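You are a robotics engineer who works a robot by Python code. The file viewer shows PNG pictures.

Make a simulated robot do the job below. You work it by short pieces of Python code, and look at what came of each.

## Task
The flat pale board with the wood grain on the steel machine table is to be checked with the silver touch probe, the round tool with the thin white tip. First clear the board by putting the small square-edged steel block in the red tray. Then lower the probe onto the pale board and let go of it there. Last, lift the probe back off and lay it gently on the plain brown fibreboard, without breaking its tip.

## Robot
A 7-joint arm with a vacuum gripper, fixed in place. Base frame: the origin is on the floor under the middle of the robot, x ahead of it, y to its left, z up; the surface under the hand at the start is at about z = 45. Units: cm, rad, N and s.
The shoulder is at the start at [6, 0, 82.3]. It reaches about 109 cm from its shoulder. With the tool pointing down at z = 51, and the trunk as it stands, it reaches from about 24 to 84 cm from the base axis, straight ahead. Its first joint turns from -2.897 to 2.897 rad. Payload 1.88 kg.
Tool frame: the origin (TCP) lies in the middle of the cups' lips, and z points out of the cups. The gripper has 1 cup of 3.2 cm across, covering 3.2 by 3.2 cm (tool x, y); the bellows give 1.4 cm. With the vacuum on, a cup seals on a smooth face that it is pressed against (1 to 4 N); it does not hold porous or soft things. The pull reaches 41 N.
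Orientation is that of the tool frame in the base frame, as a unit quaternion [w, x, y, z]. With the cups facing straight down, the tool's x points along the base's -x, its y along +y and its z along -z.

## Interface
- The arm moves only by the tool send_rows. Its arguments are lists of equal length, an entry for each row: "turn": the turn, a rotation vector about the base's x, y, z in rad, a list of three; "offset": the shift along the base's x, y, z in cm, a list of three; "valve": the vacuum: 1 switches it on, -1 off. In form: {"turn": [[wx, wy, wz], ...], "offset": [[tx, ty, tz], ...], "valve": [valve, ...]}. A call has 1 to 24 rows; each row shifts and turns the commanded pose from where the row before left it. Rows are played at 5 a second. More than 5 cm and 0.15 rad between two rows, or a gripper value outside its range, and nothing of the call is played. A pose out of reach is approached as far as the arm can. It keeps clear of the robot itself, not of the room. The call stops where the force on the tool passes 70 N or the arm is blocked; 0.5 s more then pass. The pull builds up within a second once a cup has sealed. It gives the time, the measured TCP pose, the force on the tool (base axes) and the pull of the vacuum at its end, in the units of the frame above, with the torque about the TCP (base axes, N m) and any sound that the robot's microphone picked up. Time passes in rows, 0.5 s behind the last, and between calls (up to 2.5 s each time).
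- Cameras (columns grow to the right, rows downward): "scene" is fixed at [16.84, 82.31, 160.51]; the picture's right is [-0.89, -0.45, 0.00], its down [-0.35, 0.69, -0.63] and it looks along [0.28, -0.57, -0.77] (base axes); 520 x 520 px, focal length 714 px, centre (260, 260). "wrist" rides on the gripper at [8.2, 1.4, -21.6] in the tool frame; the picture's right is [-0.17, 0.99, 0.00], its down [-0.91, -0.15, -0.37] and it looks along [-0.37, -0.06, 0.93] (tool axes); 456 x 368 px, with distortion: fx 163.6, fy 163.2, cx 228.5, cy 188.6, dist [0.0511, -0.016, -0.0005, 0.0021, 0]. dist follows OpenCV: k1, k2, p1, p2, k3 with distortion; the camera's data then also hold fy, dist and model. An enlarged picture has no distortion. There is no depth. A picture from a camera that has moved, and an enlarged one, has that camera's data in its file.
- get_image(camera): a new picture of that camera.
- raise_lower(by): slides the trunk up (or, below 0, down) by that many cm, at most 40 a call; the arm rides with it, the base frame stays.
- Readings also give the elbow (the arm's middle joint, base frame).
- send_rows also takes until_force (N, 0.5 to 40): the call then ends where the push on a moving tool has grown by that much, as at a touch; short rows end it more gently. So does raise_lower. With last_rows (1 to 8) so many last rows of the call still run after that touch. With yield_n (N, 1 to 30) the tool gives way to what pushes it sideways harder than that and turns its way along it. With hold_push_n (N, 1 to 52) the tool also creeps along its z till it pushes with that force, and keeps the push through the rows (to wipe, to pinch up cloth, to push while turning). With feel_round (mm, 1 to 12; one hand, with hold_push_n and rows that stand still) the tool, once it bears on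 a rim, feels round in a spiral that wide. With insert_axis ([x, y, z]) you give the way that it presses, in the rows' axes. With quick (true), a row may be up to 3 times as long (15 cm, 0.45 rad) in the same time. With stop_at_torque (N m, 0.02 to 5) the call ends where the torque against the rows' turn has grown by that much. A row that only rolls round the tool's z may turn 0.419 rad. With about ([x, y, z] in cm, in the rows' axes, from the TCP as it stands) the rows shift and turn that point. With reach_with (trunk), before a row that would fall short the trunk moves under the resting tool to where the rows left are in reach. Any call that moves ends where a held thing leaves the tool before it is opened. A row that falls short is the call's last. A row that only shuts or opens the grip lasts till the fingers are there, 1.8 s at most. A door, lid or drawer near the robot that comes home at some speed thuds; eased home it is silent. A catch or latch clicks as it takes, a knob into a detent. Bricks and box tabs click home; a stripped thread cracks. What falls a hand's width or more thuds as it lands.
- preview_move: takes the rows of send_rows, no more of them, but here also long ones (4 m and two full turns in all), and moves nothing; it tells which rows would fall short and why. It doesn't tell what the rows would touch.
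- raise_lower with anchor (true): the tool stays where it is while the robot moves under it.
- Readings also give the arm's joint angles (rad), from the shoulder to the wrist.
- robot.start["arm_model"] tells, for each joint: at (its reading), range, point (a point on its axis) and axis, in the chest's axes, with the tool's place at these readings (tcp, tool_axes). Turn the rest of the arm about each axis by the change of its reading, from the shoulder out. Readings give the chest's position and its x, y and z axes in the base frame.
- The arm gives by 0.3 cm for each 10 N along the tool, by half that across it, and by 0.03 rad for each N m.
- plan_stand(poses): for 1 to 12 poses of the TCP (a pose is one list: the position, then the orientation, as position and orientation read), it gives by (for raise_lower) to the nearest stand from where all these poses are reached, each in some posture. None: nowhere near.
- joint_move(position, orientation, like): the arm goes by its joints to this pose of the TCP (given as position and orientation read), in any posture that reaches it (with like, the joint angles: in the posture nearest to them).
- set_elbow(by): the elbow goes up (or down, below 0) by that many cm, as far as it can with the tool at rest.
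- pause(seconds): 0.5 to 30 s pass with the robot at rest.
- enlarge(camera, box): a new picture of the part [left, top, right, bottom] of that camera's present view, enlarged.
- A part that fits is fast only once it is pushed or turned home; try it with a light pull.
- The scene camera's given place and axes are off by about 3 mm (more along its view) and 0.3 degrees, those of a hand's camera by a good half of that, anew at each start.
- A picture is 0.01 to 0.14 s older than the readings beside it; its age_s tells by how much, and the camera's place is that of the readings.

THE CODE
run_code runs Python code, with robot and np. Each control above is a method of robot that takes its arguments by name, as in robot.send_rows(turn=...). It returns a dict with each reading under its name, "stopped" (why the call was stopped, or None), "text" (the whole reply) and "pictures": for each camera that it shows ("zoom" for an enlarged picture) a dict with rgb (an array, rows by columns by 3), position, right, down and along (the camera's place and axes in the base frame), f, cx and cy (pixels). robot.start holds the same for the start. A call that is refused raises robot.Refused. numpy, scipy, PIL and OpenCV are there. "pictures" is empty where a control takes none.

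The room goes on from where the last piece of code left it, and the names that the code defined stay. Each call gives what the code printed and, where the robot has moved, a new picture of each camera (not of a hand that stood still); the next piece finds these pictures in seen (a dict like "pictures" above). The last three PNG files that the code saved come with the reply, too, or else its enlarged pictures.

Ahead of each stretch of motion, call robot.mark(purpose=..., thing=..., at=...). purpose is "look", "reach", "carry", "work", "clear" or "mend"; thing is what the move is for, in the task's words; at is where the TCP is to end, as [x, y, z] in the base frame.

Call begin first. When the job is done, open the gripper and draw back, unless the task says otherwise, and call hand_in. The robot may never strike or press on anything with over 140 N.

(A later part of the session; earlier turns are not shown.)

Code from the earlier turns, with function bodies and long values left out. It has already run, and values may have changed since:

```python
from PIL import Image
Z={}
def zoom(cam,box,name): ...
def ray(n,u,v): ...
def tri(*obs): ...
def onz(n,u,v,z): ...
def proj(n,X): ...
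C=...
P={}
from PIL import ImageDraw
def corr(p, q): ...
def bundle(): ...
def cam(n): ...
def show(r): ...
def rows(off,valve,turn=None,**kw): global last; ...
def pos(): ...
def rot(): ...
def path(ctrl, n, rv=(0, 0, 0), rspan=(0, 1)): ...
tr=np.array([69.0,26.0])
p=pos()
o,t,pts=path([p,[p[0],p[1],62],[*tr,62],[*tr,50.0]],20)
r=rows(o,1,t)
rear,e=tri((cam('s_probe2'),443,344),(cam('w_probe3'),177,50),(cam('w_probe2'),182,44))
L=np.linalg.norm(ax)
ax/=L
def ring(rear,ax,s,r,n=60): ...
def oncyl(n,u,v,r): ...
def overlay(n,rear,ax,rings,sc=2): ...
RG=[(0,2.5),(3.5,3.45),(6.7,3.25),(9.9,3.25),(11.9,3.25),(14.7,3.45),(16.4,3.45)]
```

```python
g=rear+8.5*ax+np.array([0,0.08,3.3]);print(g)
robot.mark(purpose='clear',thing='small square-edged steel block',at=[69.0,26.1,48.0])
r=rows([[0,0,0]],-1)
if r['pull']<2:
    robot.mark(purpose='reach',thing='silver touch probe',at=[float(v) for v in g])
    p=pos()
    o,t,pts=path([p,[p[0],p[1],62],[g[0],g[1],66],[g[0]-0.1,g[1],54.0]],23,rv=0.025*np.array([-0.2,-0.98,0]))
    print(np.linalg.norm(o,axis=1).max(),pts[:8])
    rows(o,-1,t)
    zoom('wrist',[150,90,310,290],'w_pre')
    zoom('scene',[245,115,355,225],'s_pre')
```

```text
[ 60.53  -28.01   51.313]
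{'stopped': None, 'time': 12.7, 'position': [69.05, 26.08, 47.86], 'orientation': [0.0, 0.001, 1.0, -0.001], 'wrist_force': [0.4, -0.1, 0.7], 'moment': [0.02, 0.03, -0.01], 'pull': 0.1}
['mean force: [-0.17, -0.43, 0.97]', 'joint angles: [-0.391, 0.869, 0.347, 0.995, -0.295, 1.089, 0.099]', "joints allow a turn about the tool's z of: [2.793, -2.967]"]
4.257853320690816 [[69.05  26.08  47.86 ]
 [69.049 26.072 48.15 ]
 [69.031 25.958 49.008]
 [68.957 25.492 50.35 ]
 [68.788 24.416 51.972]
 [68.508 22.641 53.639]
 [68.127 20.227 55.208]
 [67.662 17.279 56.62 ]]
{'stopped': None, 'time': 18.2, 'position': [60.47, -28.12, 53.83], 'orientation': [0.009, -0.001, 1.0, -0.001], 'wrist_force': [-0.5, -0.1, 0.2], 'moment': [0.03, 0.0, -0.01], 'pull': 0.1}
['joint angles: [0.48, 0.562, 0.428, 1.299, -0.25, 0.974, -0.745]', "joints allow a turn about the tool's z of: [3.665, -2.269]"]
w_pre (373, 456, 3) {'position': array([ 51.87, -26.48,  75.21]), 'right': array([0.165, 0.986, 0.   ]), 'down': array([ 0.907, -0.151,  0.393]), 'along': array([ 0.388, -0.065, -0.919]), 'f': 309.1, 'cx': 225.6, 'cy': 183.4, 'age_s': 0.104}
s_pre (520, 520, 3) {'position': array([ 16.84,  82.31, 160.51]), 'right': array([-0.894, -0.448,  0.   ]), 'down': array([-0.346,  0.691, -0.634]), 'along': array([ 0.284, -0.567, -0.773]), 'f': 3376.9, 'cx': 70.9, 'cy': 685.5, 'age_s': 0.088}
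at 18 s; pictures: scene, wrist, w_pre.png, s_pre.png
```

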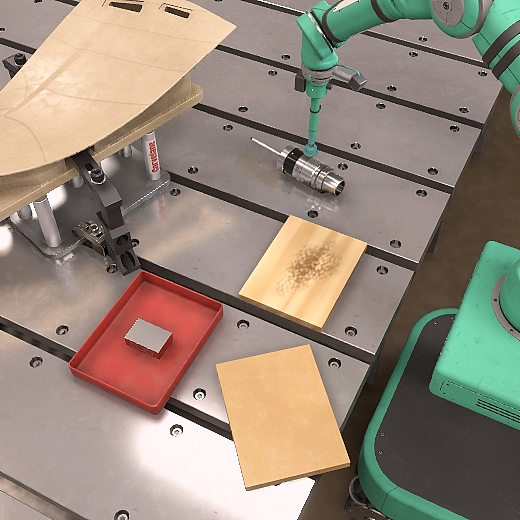

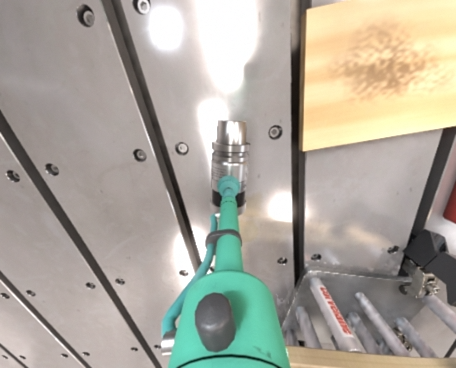

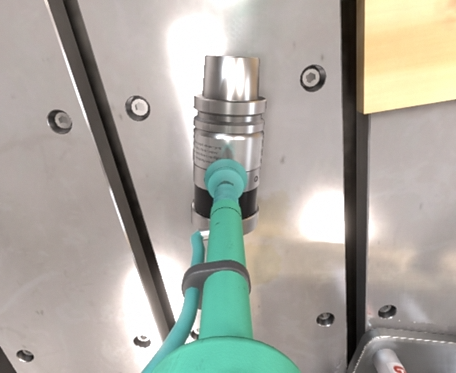

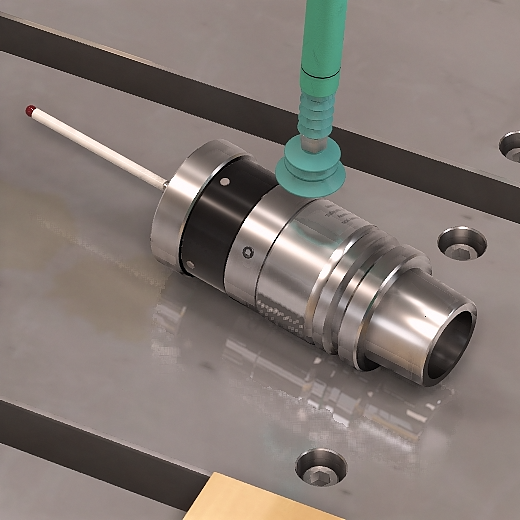

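```python
zoom('wrist',[180,112,280,222],'w_pre2')
RG=[(0,2.25),(3.2,3.15),(6.2,3.15),(8.96,3.15),(10.85,3.15),(13.5,3.4),(15.1,3.4)]
overlay('w_pre2',rear,ax,RG,3)
overlay('s_pre',rear,ax,RG,2)
print(proj(cam('s_pre'),pos()),proj(cam('w_pre'),P['bolt1']),proj(cam('w_pre'),P['bolt2']))
```

```text
w_pre2 (373, 456, 3) {'position': array([ 51.87, -26.48,  75.21]), 'right': array([0.165, 0.986, 0.   ]), 'down': array([ 0.907, -0.151,  0.393]), 'along': array([ 0.388, -0.065, -0.919]), 'f': 557.5, 'cx': 223.2, 'cy': 258.6, 'age_s': 0.104}
[311.195 170.872] [311.53   77.076] [136.457 107.098]
at 18 s; pictures: w_pre2.png, w_pre2_o.png, s_pre_o.png
```

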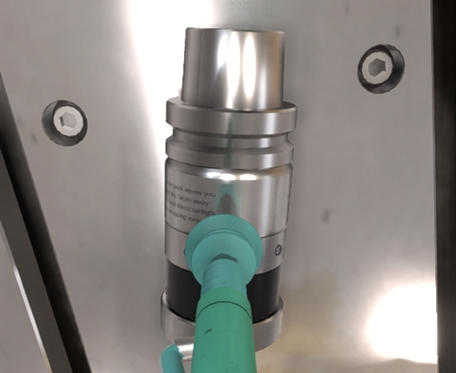

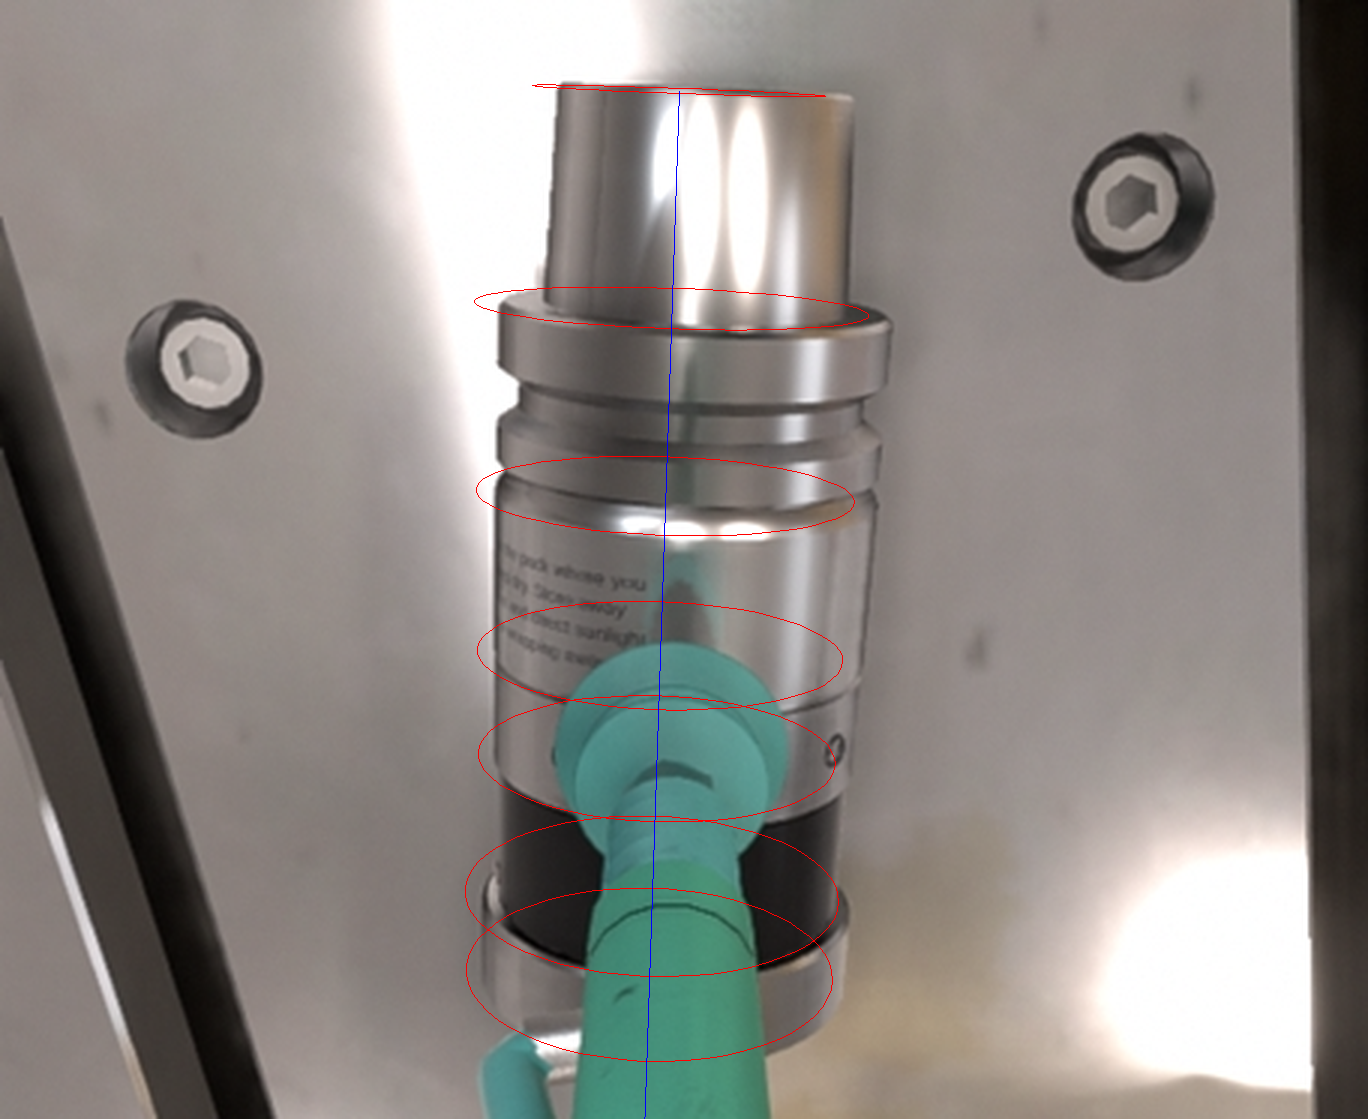

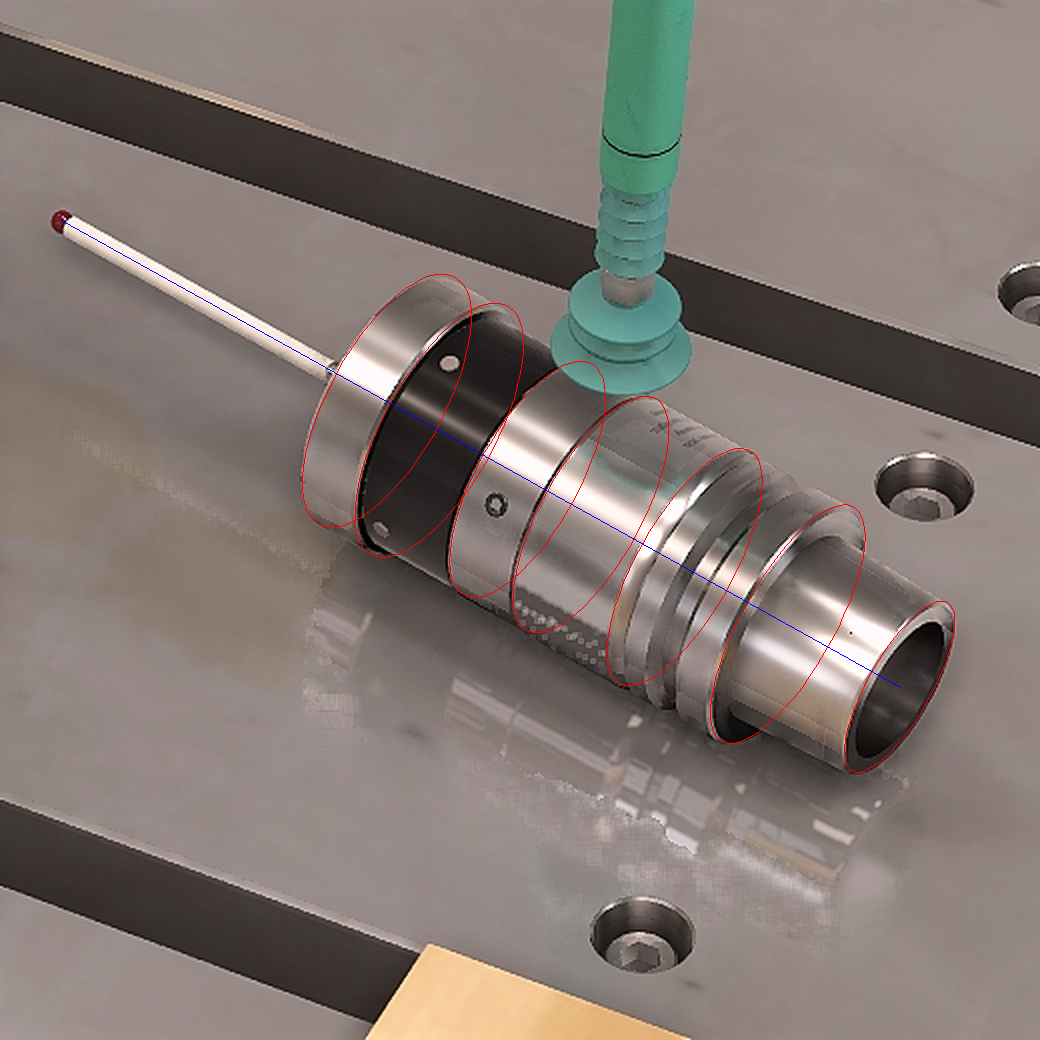

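```python
g=np.array([60.55,-27.8,51.35])
robot.mark(purpose='reach',thing='silver touch probe',at=g.tolist())
d=g-pos()
r=rows([[d[0]/2,d[1]/2,-0.5]]*2+[[0,0,-0.4]]*2+[[0,0,-0.2]]*9,[-1]*3+[1]*10,until_force=2.5)
zoom('wrist',[180,112,280,222],'w_g')
zoom('scene',[245,115,355,225],'s_g')
```

```text
{'stopped': "stopped in row 9: the force on the tool changed by as much as was asked; the commanded pose now lies on the row's line, as far along as the tool got", 'time': 20.6, 'position': [60.6, -27.69, 51.36], 'orientation': [0.012, 0.0, 1.0, -0.007], 'wrist_force': [1.0, -0.9, -0.1], 'moment': [-0.08, 0.03, -0.04], 'pull': 40.8}
['joint angles: [0.469, 0.586, 0.45, 1.293, -0.244, 0.915, -0.71]', "joints allow a turn about the tool's z of: [3.665, -2.269]", "stopped in row 9: the force on the tool changed by as much as was asked; the commanded pose now lies on the row's line, as far along as the tool got"]
w_g (373, 456, 3) {'position': array([ 51.96, -25.95,  72.83]), 'right': array([ 0.164,  0.986, -0.01 ]), 'down': array([ 0.906, -0.147,  0.397]), 'along': array([ 0.39 , -0.074, -0.918]), 'f': 557.5, 'cx': 223.2, 'cy': 258.6, 'age_s': 0.094}
s_g (520, 520, 3) {'position': array([ 16.84,  82.31, 160.51]), 'right': array([-0.894, -0.448,  0.   ]), 'down': array([-0.346,  0.691, -0.634]), 'along': array([ 0.284, -0.567, -0.773]), 'f': 3376.9, 'cx': 70.9, 'cy': 685.5, 'age_s': 0.078}
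at 21 s; pictures: scene, wrist, w_g.png, s_g.png
```

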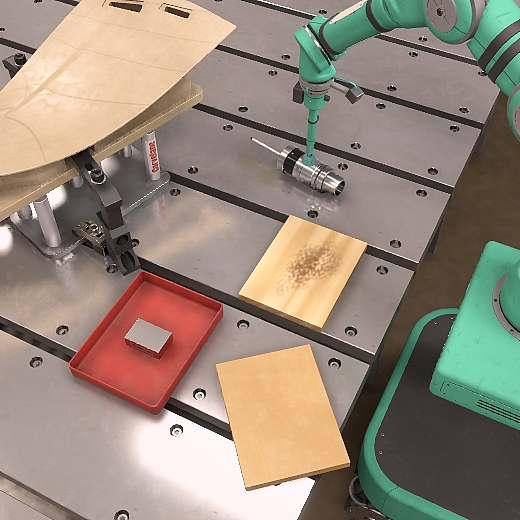

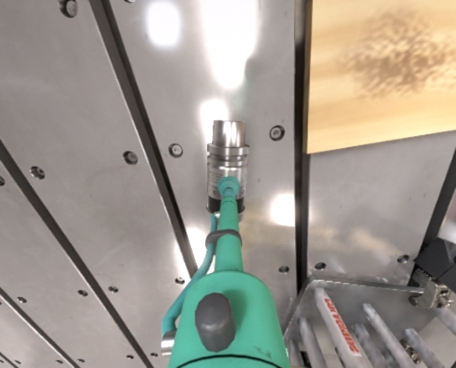

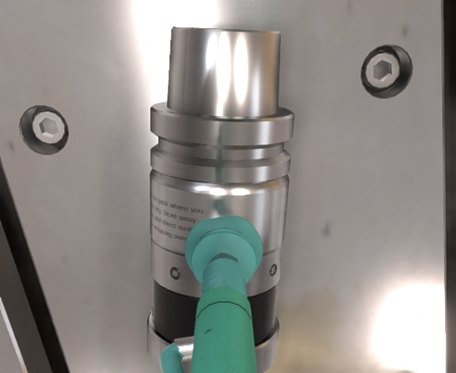

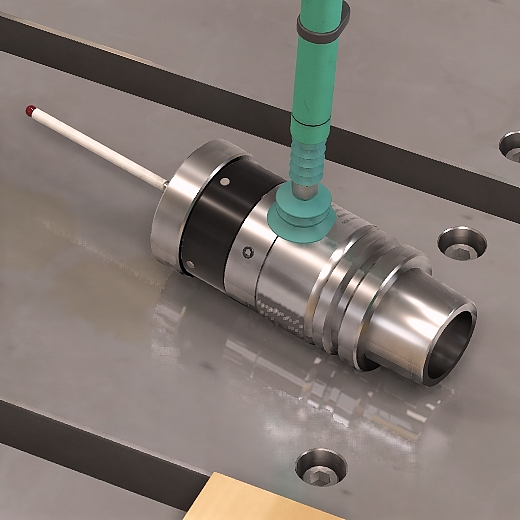

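```python
B=np.array([49.5,-2.9])
robot.mark(purpose='carry',thing='silver touch probe to the pale board',at=[49.5,-2.9,53.1])
r=rows([[0,0,0.15],[0,0,0.25],[0,0,0.3],[0,0,0.4],[0,0,0.4]],1)
zoom('scene',[245,115,355,225],'s_l')
```

```text
{'stopped': None, 'time': 22.1, 'position': [60.44, -27.71, 52.91], 'orientation': [0.013, 0.0, 1.0, -0.002], 'wrist_force': [0.0, -0.1, -17.0], 'moment': [-0.01, -0.02, 0.01], 'pull': 41.1}
['joint angles: [0.475, 0.562, 0.442, 1.304, -0.237, 0.944, -0.735]', "joints allow a turn about the tool's z of: [3.665, -2.269]"]
s_l (520, 520, 3) {'position': array([ 16.84,  82.31, 160.51]), 'right': array([-0.894, -0.448,  0.   ]), 'down': array([-0.346,  0.691, -0.634]), 'along': array([ 0.284, -0.567, -0.773]), 'f': 3376.9, 'cx': 70.9, 'cy': 685.5, 'age_s': 0.1}
at 22 s; pictures: scene, wrist, s_l.png
```

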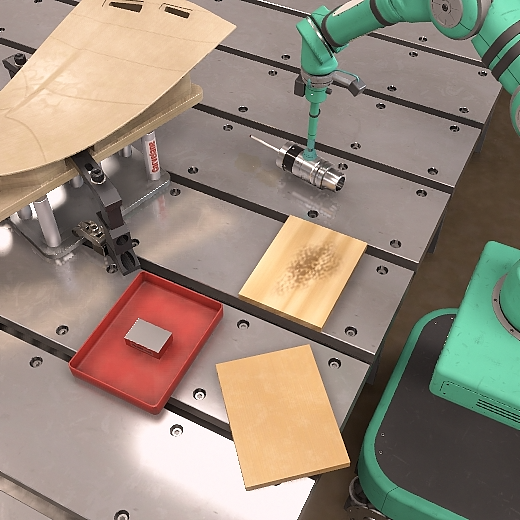

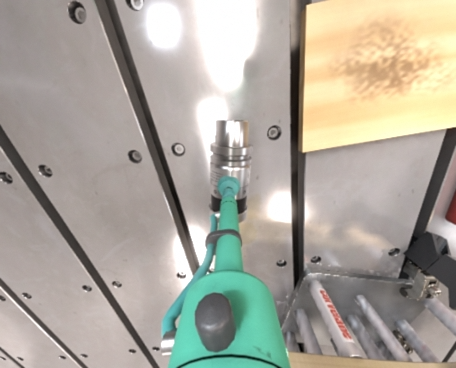

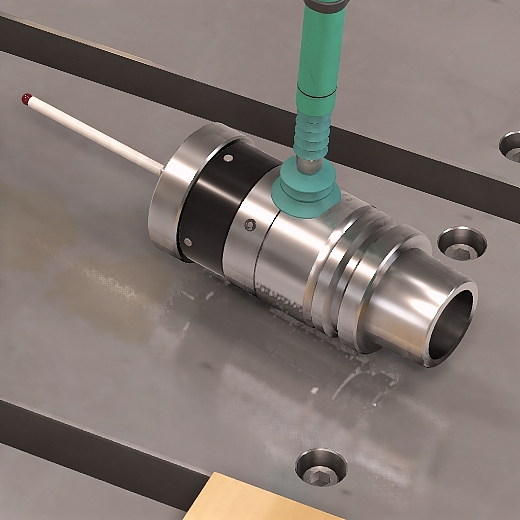

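```python
p=pos()
o,t,pts=path([p,[p[0],p[1],59],[*B,59.5],[*B,54.2]],24)
print(np.linalg.norm(o,axis=1).max())
r=rows(o,1,t)
if r['stopped'] is None and r['pull']>30:
    rows([[0,0,-0.12]]*16,1,until_force=12)
zoom('scene',[230,200,380,350],'s_b')
zoom('wrist',[180,112,280,222],'w_b')
```

```text
1.9674411427737728
{'stopped': None, 'time': 28.0, 'position': [49.59, -3.04, 54.21], 'orientation': [0.01, 0.0, 1.0, -0.002], 'wrist_force': [0.5, 0.1, -16.4], 'moment': [0.0, -0.03, 0.0], 'pull': 40.8}
['joint angles: [0.068, 0.094, 0.641, 1.801, -0.18, 0.682, -0.241]', "joints allow a turn about the tool's z of: [3.142, -2.793]"]
{'stopped': "stopped in row 13: the force on the tool changed by as much as was asked; the commanded pose now lies on the row's line, as far along as the tool got", 'time': 31.1, 'position': [49.57, -2.85, 53.26], 'orientation': [0.016, -0.002, 1.0, -0.003], 'wrist_force': [-2.6, 0.9, -13.2], 'moment': [-0.02, -0.16, 0.02], 'pull': 40.6}
['joint angles: [0.065, 0.098, 0.658, 1.803, -0.168, 0.639, -0.229]', "joints allow a turn about the tool's z of: [3.142, -2.793]", "stopped in row 13: the force on the tool changed by as much as was asked; the commanded pose now lies on the row's line, as far along as the tool got"]
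s_b (520, 520, 3) {'position': array([ 16.84,  82.31, 160.51]), 'right': array([-0.894, -0.448,  0.   ]), 'down': array([-0.346,  0.691, -0.634]), 'along': array([ 0.284, -0.567, -0.773]), 'f': 2476.4, 'cx': 104.0, 'cy': 208.0, 'age_s': 0.091}
w_b (373, 456, 3) {'position': array([40.77, -1.4 , 74.78]), 'right': array([0.161, 0.987, 0.002]), 'down': array([ 0.903, -0.148,  0.403]), 'along': array([ 0.398, -0.064, -0.915]), 'f': 557.5, 'cx': 223.2, 'cy': 258.6, 'age_s': 0.107}
at 31 s; pictures: scene, wrist, s_b.png, w_b.png
```

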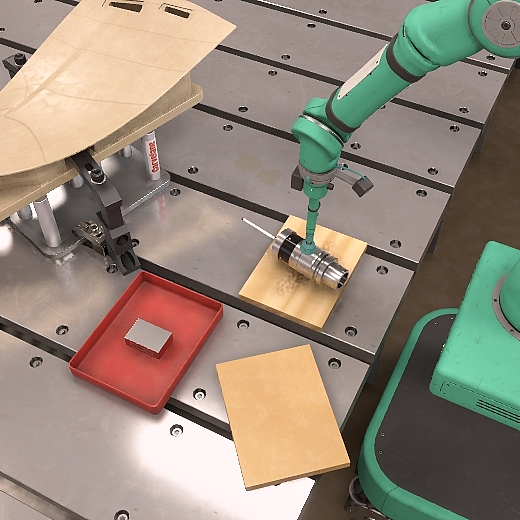

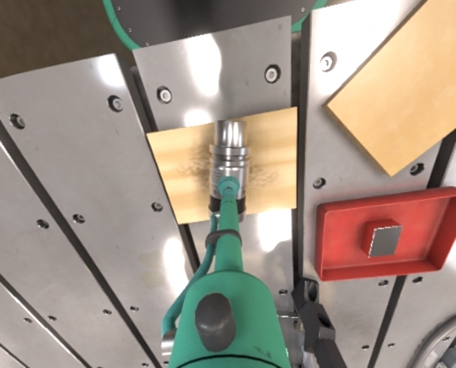

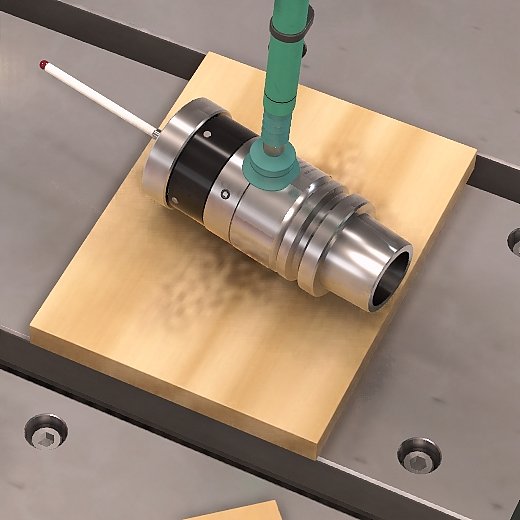

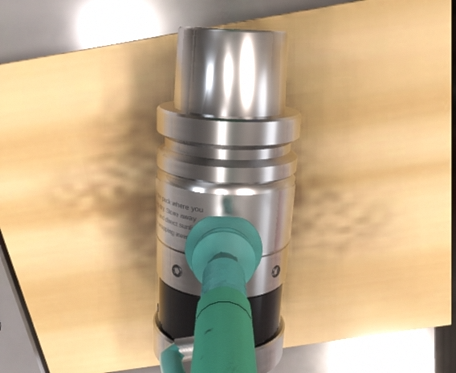

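```python
r=rows([[0,0,-0.12]]*4+[[0,0,0]]*3,1)
```

```text
{'stopped': None, 'time': 32.7, 'position': [49.67, -2.9, 53.17], 'orientation': [0.017, -0.002, 1.0, -0.003], 'wrist_force': [-1.9, 1.4, -3.0], 'moment': [0.03, -0.08, 0.01], 'pull': 40.6}
['mean force: [-3.07, 1.14, -3.35]', 'joint angles: [0.065, 0.101, 0.66, 1.799, -0.168, 0.637, -0.227]', "joints allow a turn about the tool's z of: [3.142, -2.793]"]
at 33 s; pictures: scene, wrist
```

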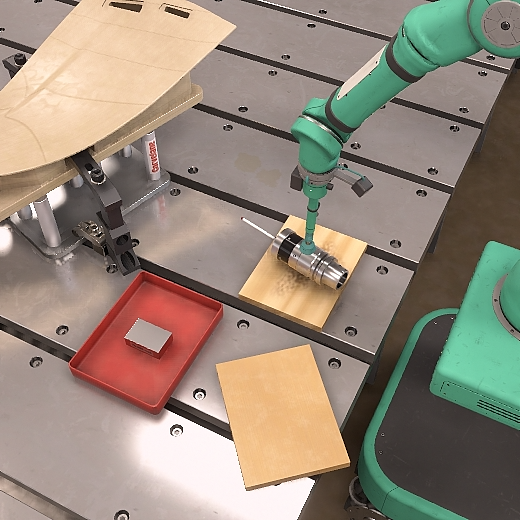

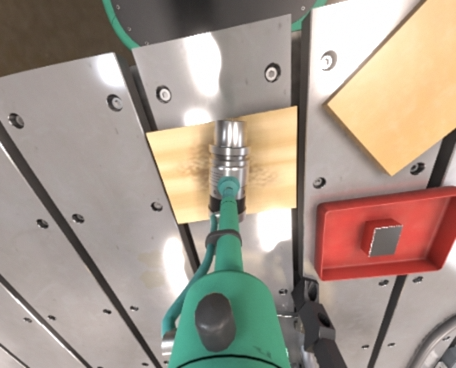

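```python
robot.mark(purpose='clear',thing='silver touch probe on the pale board',at=[49.6,-2.9,57.0])
g2=pos()
r=rows([[0,0,-0.1],[0,0,0],[0,0,0]],[1,1,-1])
if r['pull']<2:
    r=rows([[0,0,z] for z in [0.2,0.5,0.9,1.1,0.9,0.5]],-1)
    zoom('scene',[230,200,380,350],'s_b1')
    last=robot.pause(seconds=1.5);show(last)
zoom('scene',[230,200,380,350],'s_b2')
zoom('wrist',[180,112,280,222],'w_b2')
```

```text
{'stopped': None, 'time': 34.0, 'position': [49.71, -3.05, 52.7], 'orientation': [0.012, -0.002, 1.0, -0.004], 'wrist_force': [0.8, 0.0, 2.3], 'moment': [0.04, 0.0, -0.02], 'pull': 0.3}
['mean force: [-1.89, 1.05, 3.07]', 'joint angles: [0.065, 0.115, 0.663, 1.791, -0.176, 0.634, -0.218]', "joints allow a turn about the tool's z of: [3.142, -2.793]"]
{'stopped': None, 'time': 35.6, 'position': [49.7, -3.06, 56.64], 'orientation': [0.012, -0.002, 1.0, -0.004], 'wrist_force': [0.6, -0.4, 0.0], 'moment': [0.0, -0.02, -0.02], 'pull': 0.0}
['joint angles: [0.065, 0.056, 0.613, 1.815, -0.201, 0.735, -0.25]', "joints allow a turn about the tool's z of: [3.142, -2.618]"]
s_b1 (520, 520, 3) {'position': array([ 16.84,  82.31, 160.51]), 'right': array([-0.894, -0.448,  0.   ]), 'down': array([-0.346,  0.691, -0.634]), 'along': array([ 0.284, -0.567, -0.773]), 'f': 2476.4, 'cx': 104.0, 'cy': 208.0, 'age_s': 0.092}
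{'stopped': None, 'time': 37.1, 'position': [49.71, -3.07, 56.62], 'orientation': [0.012, -0.002, 1.0, -0.004], 'wrist_force': [0.2, -0.7, -0.4], 'moment': [0.04, -0.03, -0.03], 'pull': 0.0}
['mean force: [0.06, 0.0, 0.07]', 'joint angles: [0.065, 0.056, 0.613, 1.815, -0.202, 0.735, -0.25]']
s_b2 (520, 520, 3) {'position': array([ 16.84,  82.31, 160.51]), 'right': array([-0.894, -0.448,  0.   ]), 'down': array([-0.346,  0.691, -0.634]), 'along': array([ 0.284, -0.567, -0.773]), 'f': 2476.4, 'cx': 104.0, 'cy': 208.0, 'age_s': 0.096}
w_b2 (373, 456, 3) {'position': array([40.98, -1.46, 77.95]), 'right': array([ 0.163,  0.987, -0.004]), 'down': array([ 0.905, -0.148,  0.399]), 'along': array([ 0.393, -0.069, -0.917]), 'f': 557.5, 'cx': 223.2, 'cy': 258.6, 'age_s': 0.079}
at 37 s; pictures: scene, wrist, s_b1.png, s_b2.png, w_b2.png
```

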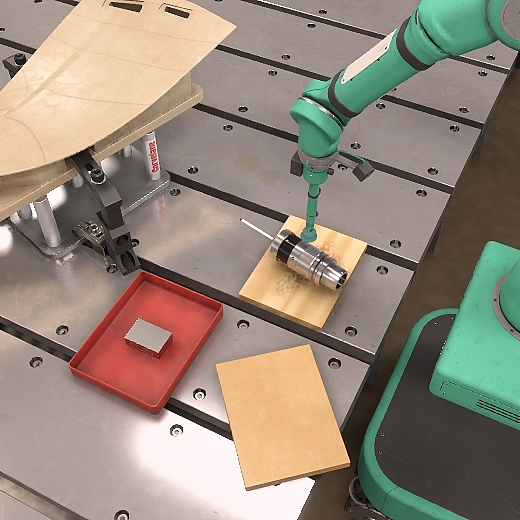

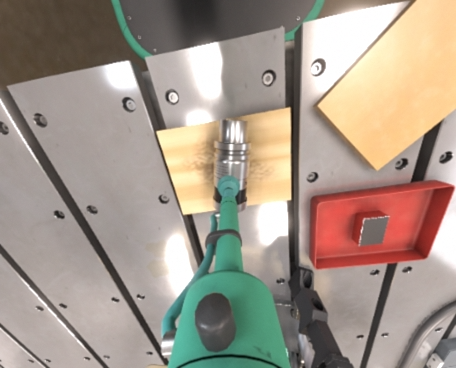

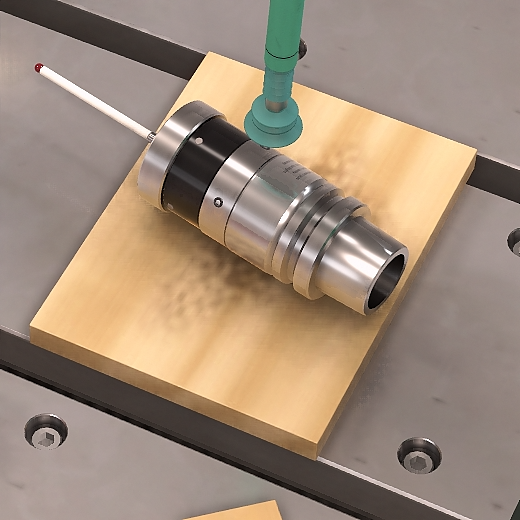

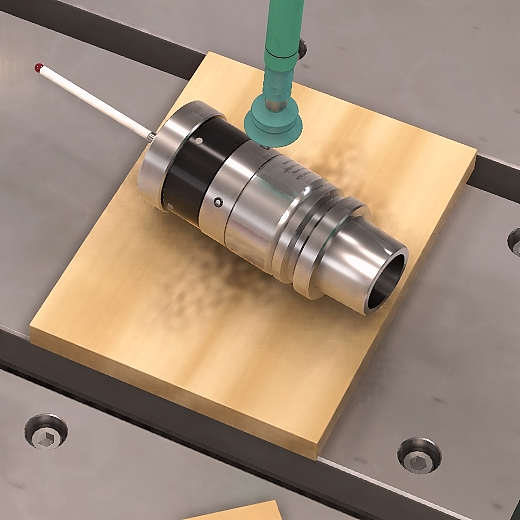

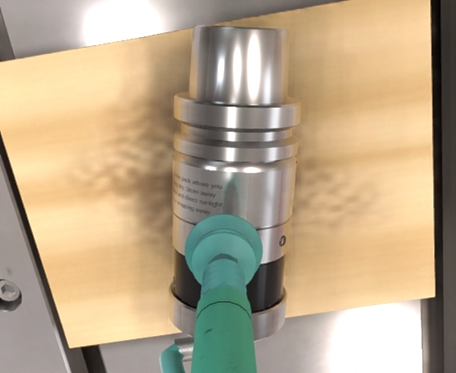

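```python
def mid(n,a,b,z):
    o,d1=ray(cam(n),*a);_,d2=ray(cam(n),*b);d=d1+d2;return o+d*(z-o[2])/d[2]
rear2=mid('w_b2',(193,26),(287,30),49.78);tip2=onz(cam('s_b2'),39,68,50.35)
print(rear2,onz(cam('s_b2'),387,281,49.78),tip2)
print(mid('w_b2',(174,110),(301,113),49.87),mid('w_b2',(172,215),(289,219),50.0),mid('w_b2',(170,310),(286,313),50.12))
ax2=tip2-rear2;print(np.linalg.norm(ax2));ax2/=np.linalg.norm(ax2);print(ax2,rear2+8.5*ax2)
overlay('w_b2',rear2,ax2,RG,3)
overlay('s_b2',rear2,ax2,RG,2)
```

```text
[41.495 -0.868 49.78 ] [41.378 -0.777 49.78 ] [66.238 -5.954 50.35 ]
[45.267 -1.587 49.87 ] [50.64 -2.81 50.  ] [56.225 -3.864 50.12 ]
25.267310446458737
[ 0.979 -0.201  0.023] [49.819 -2.579 49.972]
at 37 s; pictures: w_b2_o.png, s_b2_o.png
```

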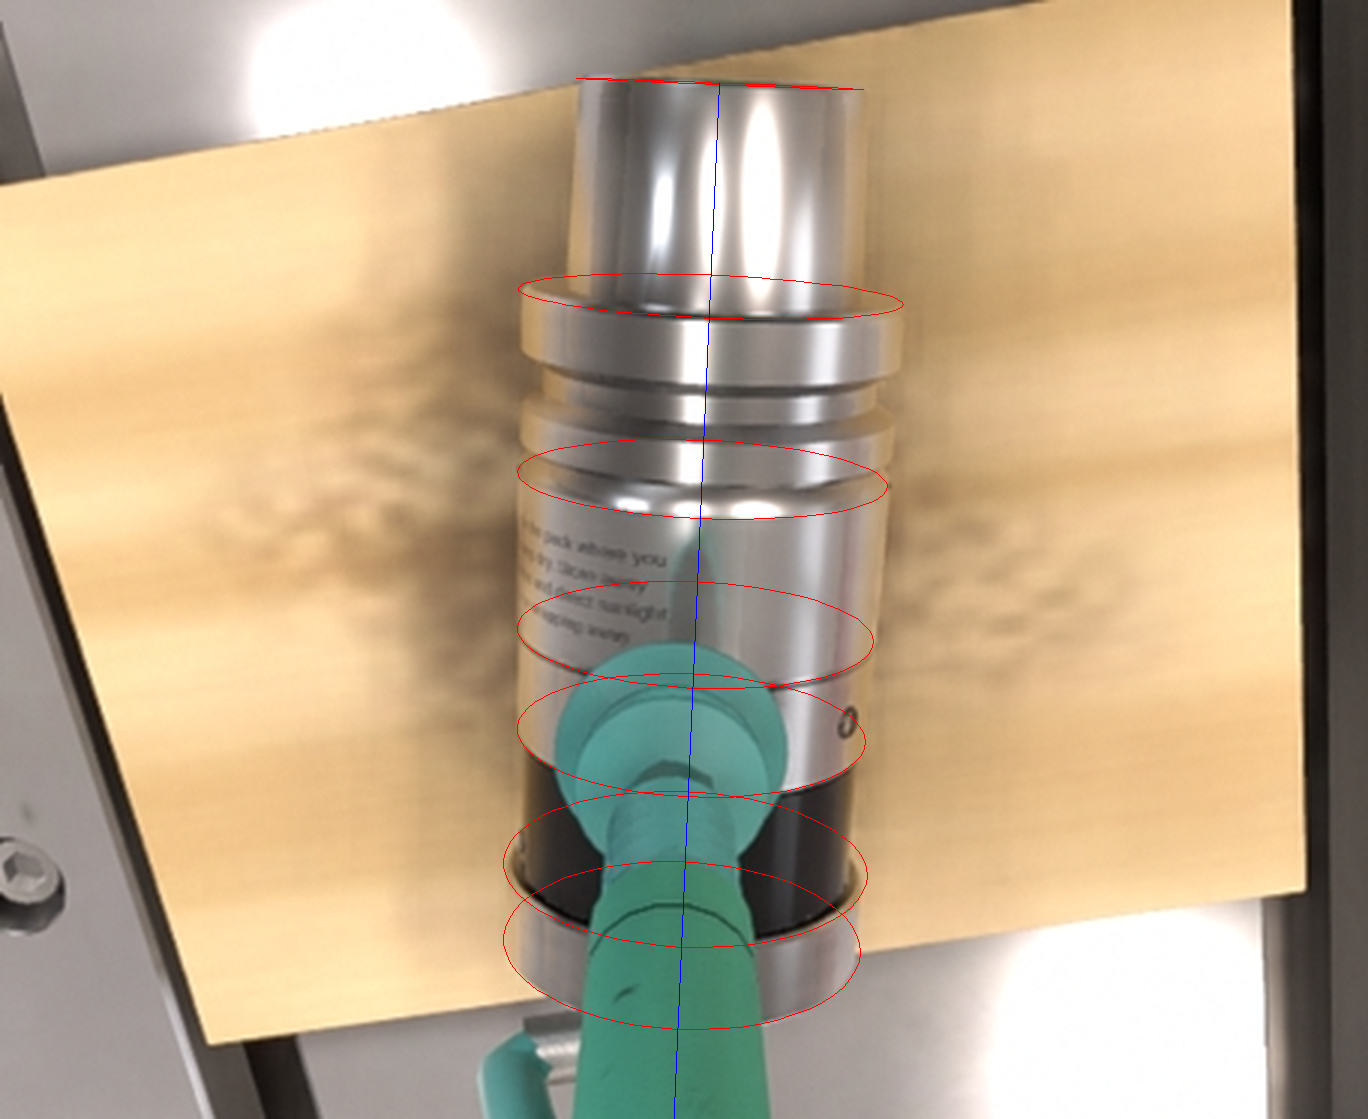

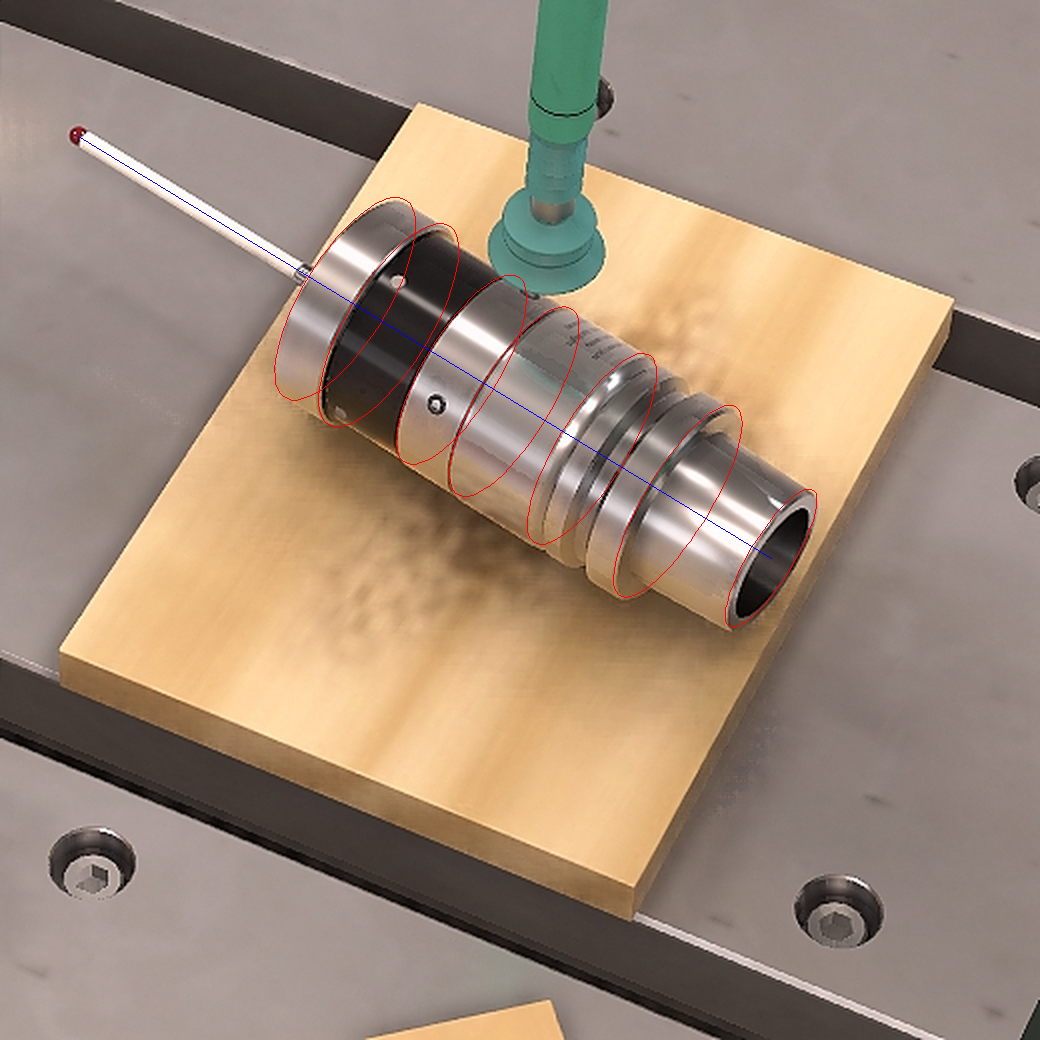

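```python
print('table edge',onz(cam('s_mdf'),440,298,45),onz(cam('s_mdf'),362,460,45),'mdf3',onz(cam('s_mdf'),473,401,46.73),'centre',(P['mdf2']+P['mdf4'])/2)
g=np.array([49.9,-2.64,53.1])
robot.mark(purpose='reach',thing='silver touch probe',at=g.tolist())
d=g-pos()
r=rows([[d[0]/4,d[1]/4,-0.48]]*4+[[0,0,-0.4]]*2+[[0,0,-0.2]]*9,[-1]*5+[1]*10,until_force=2.5)
zoom('wrist',[180,112,280,222],'w_g2')
zoom('scene',[230,200,380,350],'s_g2')
```

```text
table edge [30.122 26.104 45.   ] [30.218 36.522 45.   ] mdf3 [26.076 31.621 46.73 ] centre [40.675 28.369 46.728]
{'stopped': "stopped in row 11: the force on the tool changed by as much as was asked; the commanded pose now lies on the row's line, as far along as the tool got", 'time': 39.9, 'position': [49.82, -2.38, 53.23], 'orientation': [0.013, -0.002, 1.0, -0.006], 'wrist_force': [1.5, -1.5, -0.6], 'moment': [-0.1, -0.01, -0.03], 'pull': 40.6}
['joint angles: [0.049, 0.112, 0.656, 1.789, -0.187, 0.649, -0.204]', "joints allow a turn about the tool's z of: [3.142, -2.793]", "stopped in row 11: the force on the tool changed by as much as was asked; the commanded pose now lies on the row's line, as far along as the tool got"]
w_g2 (373, 456, 3) {'position': array([41.18, -0.67, 74.56]), 'right': array([ 0.162,  0.987, -0.007]), 'down': array([ 0.905, -0.145,  0.399]), 'along': array([ 0.392, -0.07 , -0.917]), 'f': 557.5, 'cx': 223.2, 'cy': 258.6, 'age_s': 0.111}
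s_g2 (520, 520, 3) {'position': array([ 16.84,  82.31, 160.51]), 'right': array([-0.894, -0.448,  0.   ]), 'down': array([-0.346,  0.691, -0.634]), 'along': array([ 0.284, -0.567, -0.773]), 'f': 2476.4, 'cx': 104.0, 'cy': 208.0, 'age_s': 0.095}
at 40 s; pictures: scene, wrist, w_g2.png, s_g2.png
```

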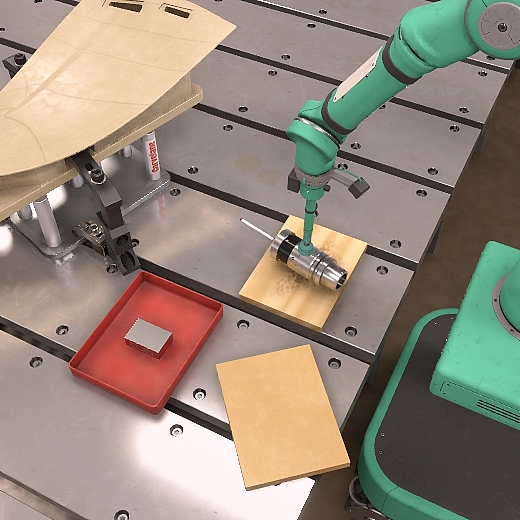

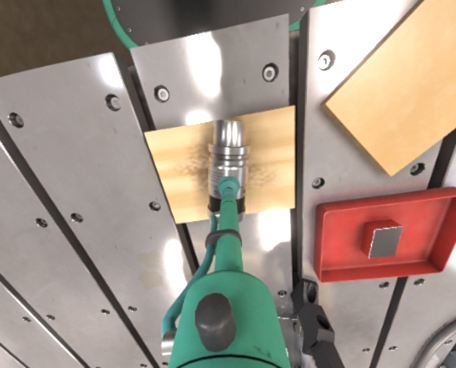

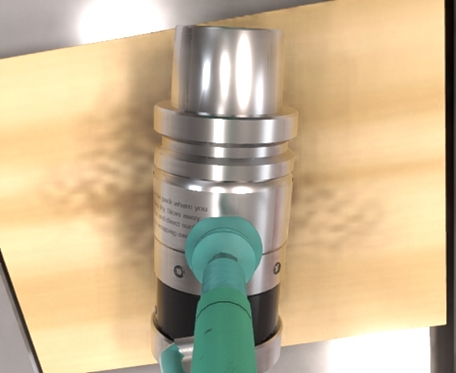

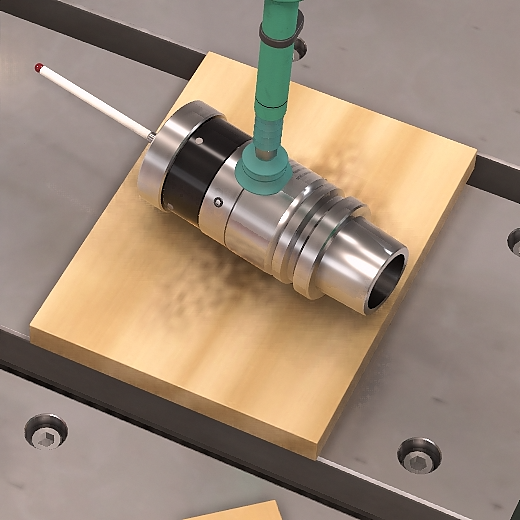

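```python
F=np.array([39.6,28.5])
robot.mark(purpose='carry',thing='silver touch probe to the plain brown fibreboard',at=[39.6,28.5,53.1])
p=pos()
o,t,pts=path([p,[p[0],p[1],58],[p[0],p[1],60],[*F,61],[*F,54.3]],24)
print(np.linalg.norm(o,axis=1).max(),pts[:7])
pv=robot.preview_move(turn=t.tolist(),offset=o.tolist(),valve=[1]*len(o));print(pv['text'])
r=rows(o,1,t)
if r['stopped'] is None and r['pull']>30:
    rows([[0,0,-0.12]]*18,1,until_force=12)
zoom('scene',[200,335,365,500],'s_f')
zoom('wrist',[180,112,280,222],'w_f')
```

```text
2.4248622467098353 [[49.82  -2.38  53.23 ]
 [49.82  -2.38  53.389]
 [49.818 -2.375 53.863]
 [49.801 -2.322 54.642]
 [49.708 -2.042 55.671]
 [49.444 -1.243 56.713]
 [49.011  0.066 57.519]]
every row is in reach
{'stopped': None, 'time': 45.0, 'position': [39.47, 28.25, 54.22], 'orientation': [0.013, 0.0, 1.0, -0.003], 'wrist_force': [0.0, -0.5, -17.8], 'moment': [0.0, -0.02, -0.02], 'pull': 40.6}
['joint angles: [-0.714, 0.079, 0.677, 1.77, -0.213, 0.698, 0.56]', "joints allow a turn about the tool's z of: [2.443, -3.491]"]
{'stopped': "stopped in row 14: the force on the tool changed by as much as was asked; the commanded pose now lies on the row's line, as far along as the tool got", 'time': 48.3, 'position': [39.55, 28.26, 53.21], 'orientation': [0.013, 0.0, 1.0, -0.003], 'wrist_force': [-1.2, 0.3, -14.2], 'moment': [0.03, -0.06, -0.02], 'pull': 40.6}
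['joint angles: [-0.712, 0.094, 0.689, 1.761, -0.209, 0.677, 0.567]', "joints allow a turn about the tool's z of: [2.443, -3.491]", "stopped in row 14: the force on the tool changed by as much as was asked; the commanded pose now lies on the row's line, as far along as the tool got"]
s_f (520, 520, 3) {'position': array([ 16.84,  82.31, 160.51]), 'right': array([-0.894, -0.448,  0.   ]), 'down': array([-0.346,  0.691, -0.634]), 'along': array([ 0.284, -0.567, -0.773]), 'f': 2251.3, 'cx': 189.1, 'cy': -236.4, 'age_s': 0.078}
w_f (373, 456, 3) {'position': array([30.92, 29.99, 74.69]), 'right': array([ 0.166,  0.986, -0.002]), 'down': array([ 0.904, -0.151,  0.399]), 'along': array([ 0.394, -0.068, -0.917]), 'f': 557.5, 'cx': 223.2, 'cy': 258.6, 'age_s': 0.094}
at 48 s; pictures: scene, wrist, s_f.png, w_f.png
```

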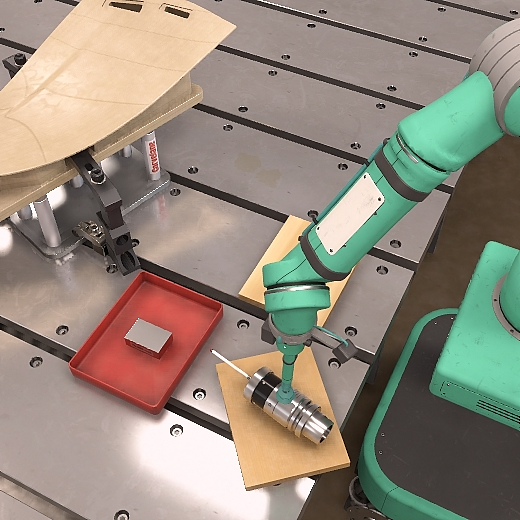

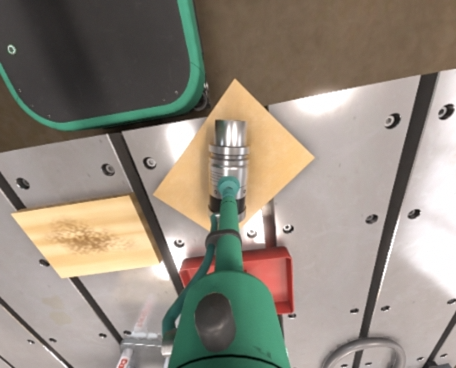

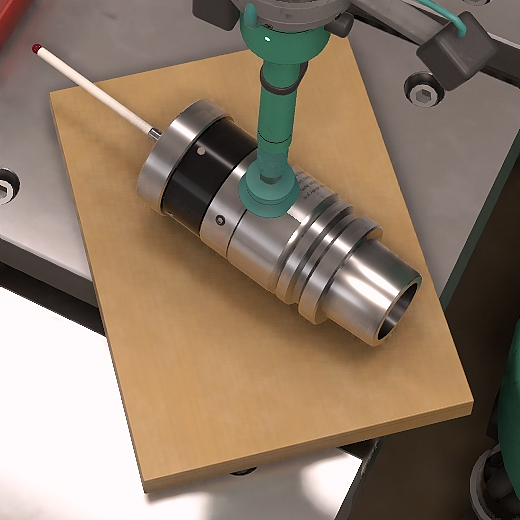

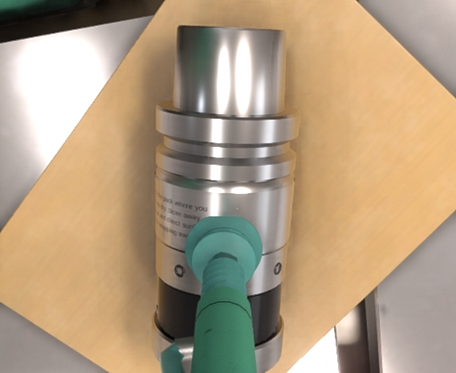

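```python
r=rows([[0,0,-0.12]]*4+[[0,0,0]]*2,1)
if r['wrist_force'][2]>-6 and abs(r['wrist_force'][1])<3.5:
    robot.mark(purpose='clear',thing='silver touch probe on the fibreboard',at=[39.6,28.3,66.7])
    r=rows([[0,0,0]],-1)
    if r['pull']<2:
        p=pos()
        o,t,pts=path([p,p+[0,0,14]],11)
        rows(o,-1,t)
zoom('scene',[200,335,365,500],'s_f2')
zoom('scene',[60,260,230,430],'s_tray2')
zoom('wrist',[0,60,330,320],'w_end')
```

```text
{'stopped': None, 'time': 49.6, 'position': [39.81, 28.45, 53.11], 'orientation': [0.013, 0.0, 1.0, -0.002], 'wrist_force': [-2.7, 1.4, -2.7], 'moment': [-0.05, -0.02, 0.0], 'pull': 40.6}
['mean force: [-2.05, 1.16, -3.98]', 'joint angles: [-0.712, 0.098, 0.689, 1.758, -0.209, 0.675, 0.569]', "joints allow a turn about the tool's z of: [2.443, -3.491]"]
{'stopped': None, 'time': 50.6, 'position': [39.77, 28.34, 52.73], 'orientation': [0.013, 0.0, 1.0, -0.002], 'wrist_force': [0.6, 0.0, 0.8], 'moment': [0.02, 0.02, -0.03], 'pull': 0.1}
['mean force: [-1.64, 0.53, 0.99]', 'joint angles: [-0.712, 0.103, 0.695, 1.756, -0.208, 0.665, 0.572]', "joints allow a turn about the tool's z of: [2.443, -3.491]"]
{'stopped': None, 'time': 53.0, 'position': [39.69, 28.4, 66.67], 'orientation': [0.013, 0.0, 1.0, -0.002], 'wrist_force': [-0.2, 0.2, -0.3], 'moment': [0.03, 0.04, 0.01], 'pull': 0.1}
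['joint angles: [-0.712, -0.061, 0.515, 1.791, -0.302, 1.028, 0.454]', "joints allow a turn about the tool's z of: [2.443, -3.491]"]
s_f2 (520, 520, 3) {'position': array([ 16.84,  82.31, 160.51]), 'right': array([-0.894, -0.448,  0.   ]), 'down': array([-0.346,  0.691, -0.634]), 'along': array([ 0.284, -0.567, -0.773]), 'f': 2251.3, 'cx': 189.1, 'cy': -236.4, 'age_s': 0.096}
s_tray2 (520, 520, 3) {'position': array([ 16.84,  82.31, 160.51]), 'right': array([-0.894, -0.448,  0.   ]), 'down': array([-0.346,  0.691, -0.634]), 'along': array([ 0.284, -0.567, -0.773]), 'f': 2185.1, 'cx': 611.8, 'cy': 0.0, 'age_s': 0.096}
w_end (373, 456, 3) {'position': array([30.92, 29.85, 88.12]), 'right': array([0.164, 0.986, 0.   ]), 'down': array([ 0.904, -0.151,  0.399]), 'along': array([ 0.394, -0.065, -0.917]), 'f': 230.2, 'cx': 316.0, 'cy': 183.7, 'age_s': 0.079}
at 53 s; pictures: scene, wrist, s_f2.png, s_tray2.png, w_end.png
```

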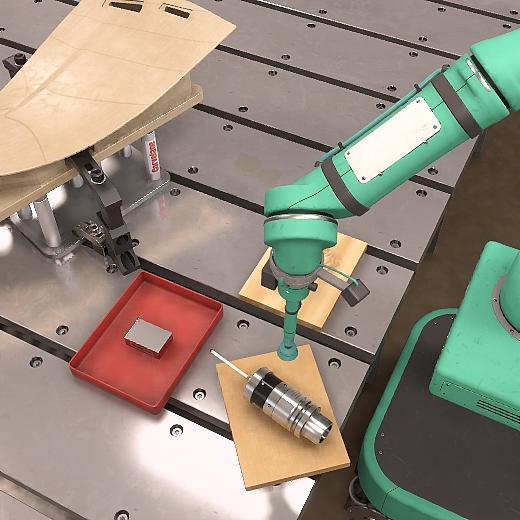

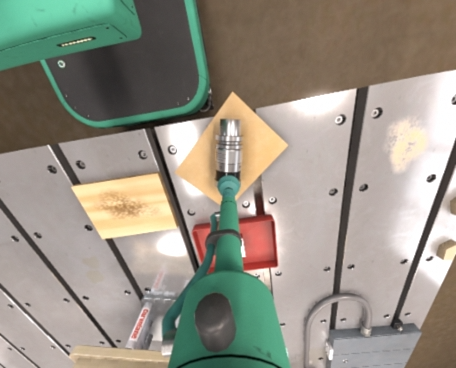

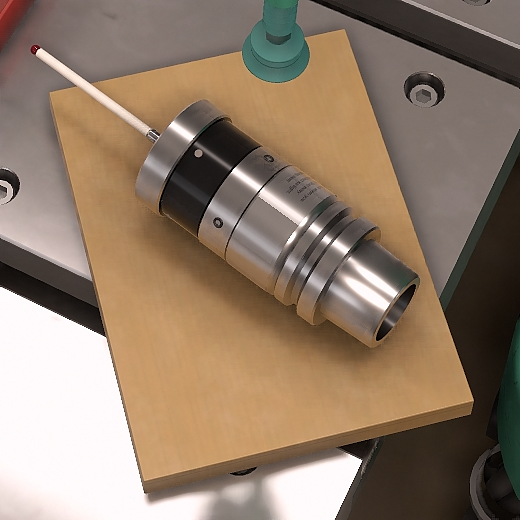

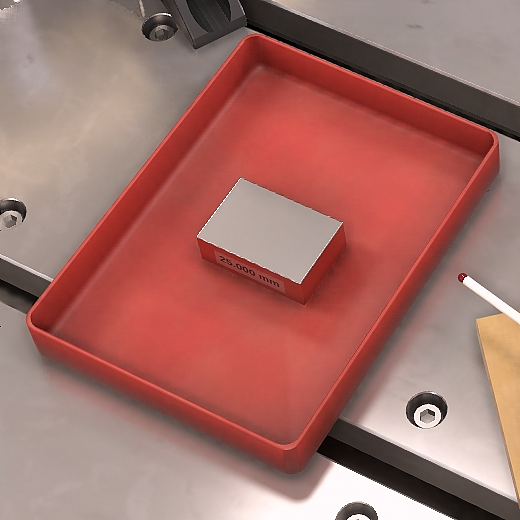

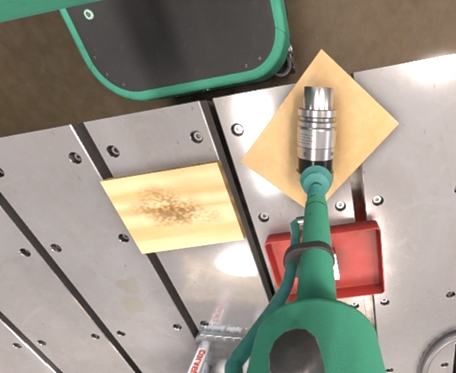

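```python
last=robot.pause(seconds=1.5);show(last)
zoom('scene',[200,335,365,500],'s_f3')
print(np.abs(Z['s_f3']['rgb'].astype(int)-Z['s_f2']['rgb'].astype(int))[90:360].mean())
for k,uv in [('brd1',(146,254)),('brd2',(101,180)),('brd3',(218,162)),('brd4',(241,238))]: print(k,P[k],onz(cam('w_end'),*uv,46.72))
```

```text
{'stopped': None, 'time': 54.5, 'position': [39.68, 28.39, 66.64], 'orientation': [0.013, 0.0, 1.0, -0.002], 'wrist_force': [-0.4, 0.5, -0.1], 'moment': [-0.04, 0.01, -0.02], 'pull': 0.1}
['mean force: [0.07, -0.07, 0.16]', 'joint angles: [-0.712, -0.061, 0.515, 1.791, -0.302, 1.03, 0.454]']
s_f3 (520, 520, 3) {'position': array([ 16.84,  82.31, 160.51]), 'right': array([-0.894, -0.448,  0.   ]), 'down': array([-0.346,  0.691, -0.634]), 'along': array([ 0.284, -0.567, -0.773]), 'f': 2251.3, 'cx': 189.1, 'cy': -236.4, 'age_s': 0.101}
0.7975498575498575
brd1 [ 59.016 -14.873  46.719] [ 59.397 -14.111  46.72 ]
brd2 [ 41.033 -14.81   46.721] [ 40.868 -14.479  46.72 ]
brd3 [41.101  9.11  46.72 ] [41.156  9.316 46.72 ]
brd4 [59.115  9.042 46.716] [58.756  8.461 46.72 ]
at 55 s; pictures: scene, wrist, s_f3.png
```

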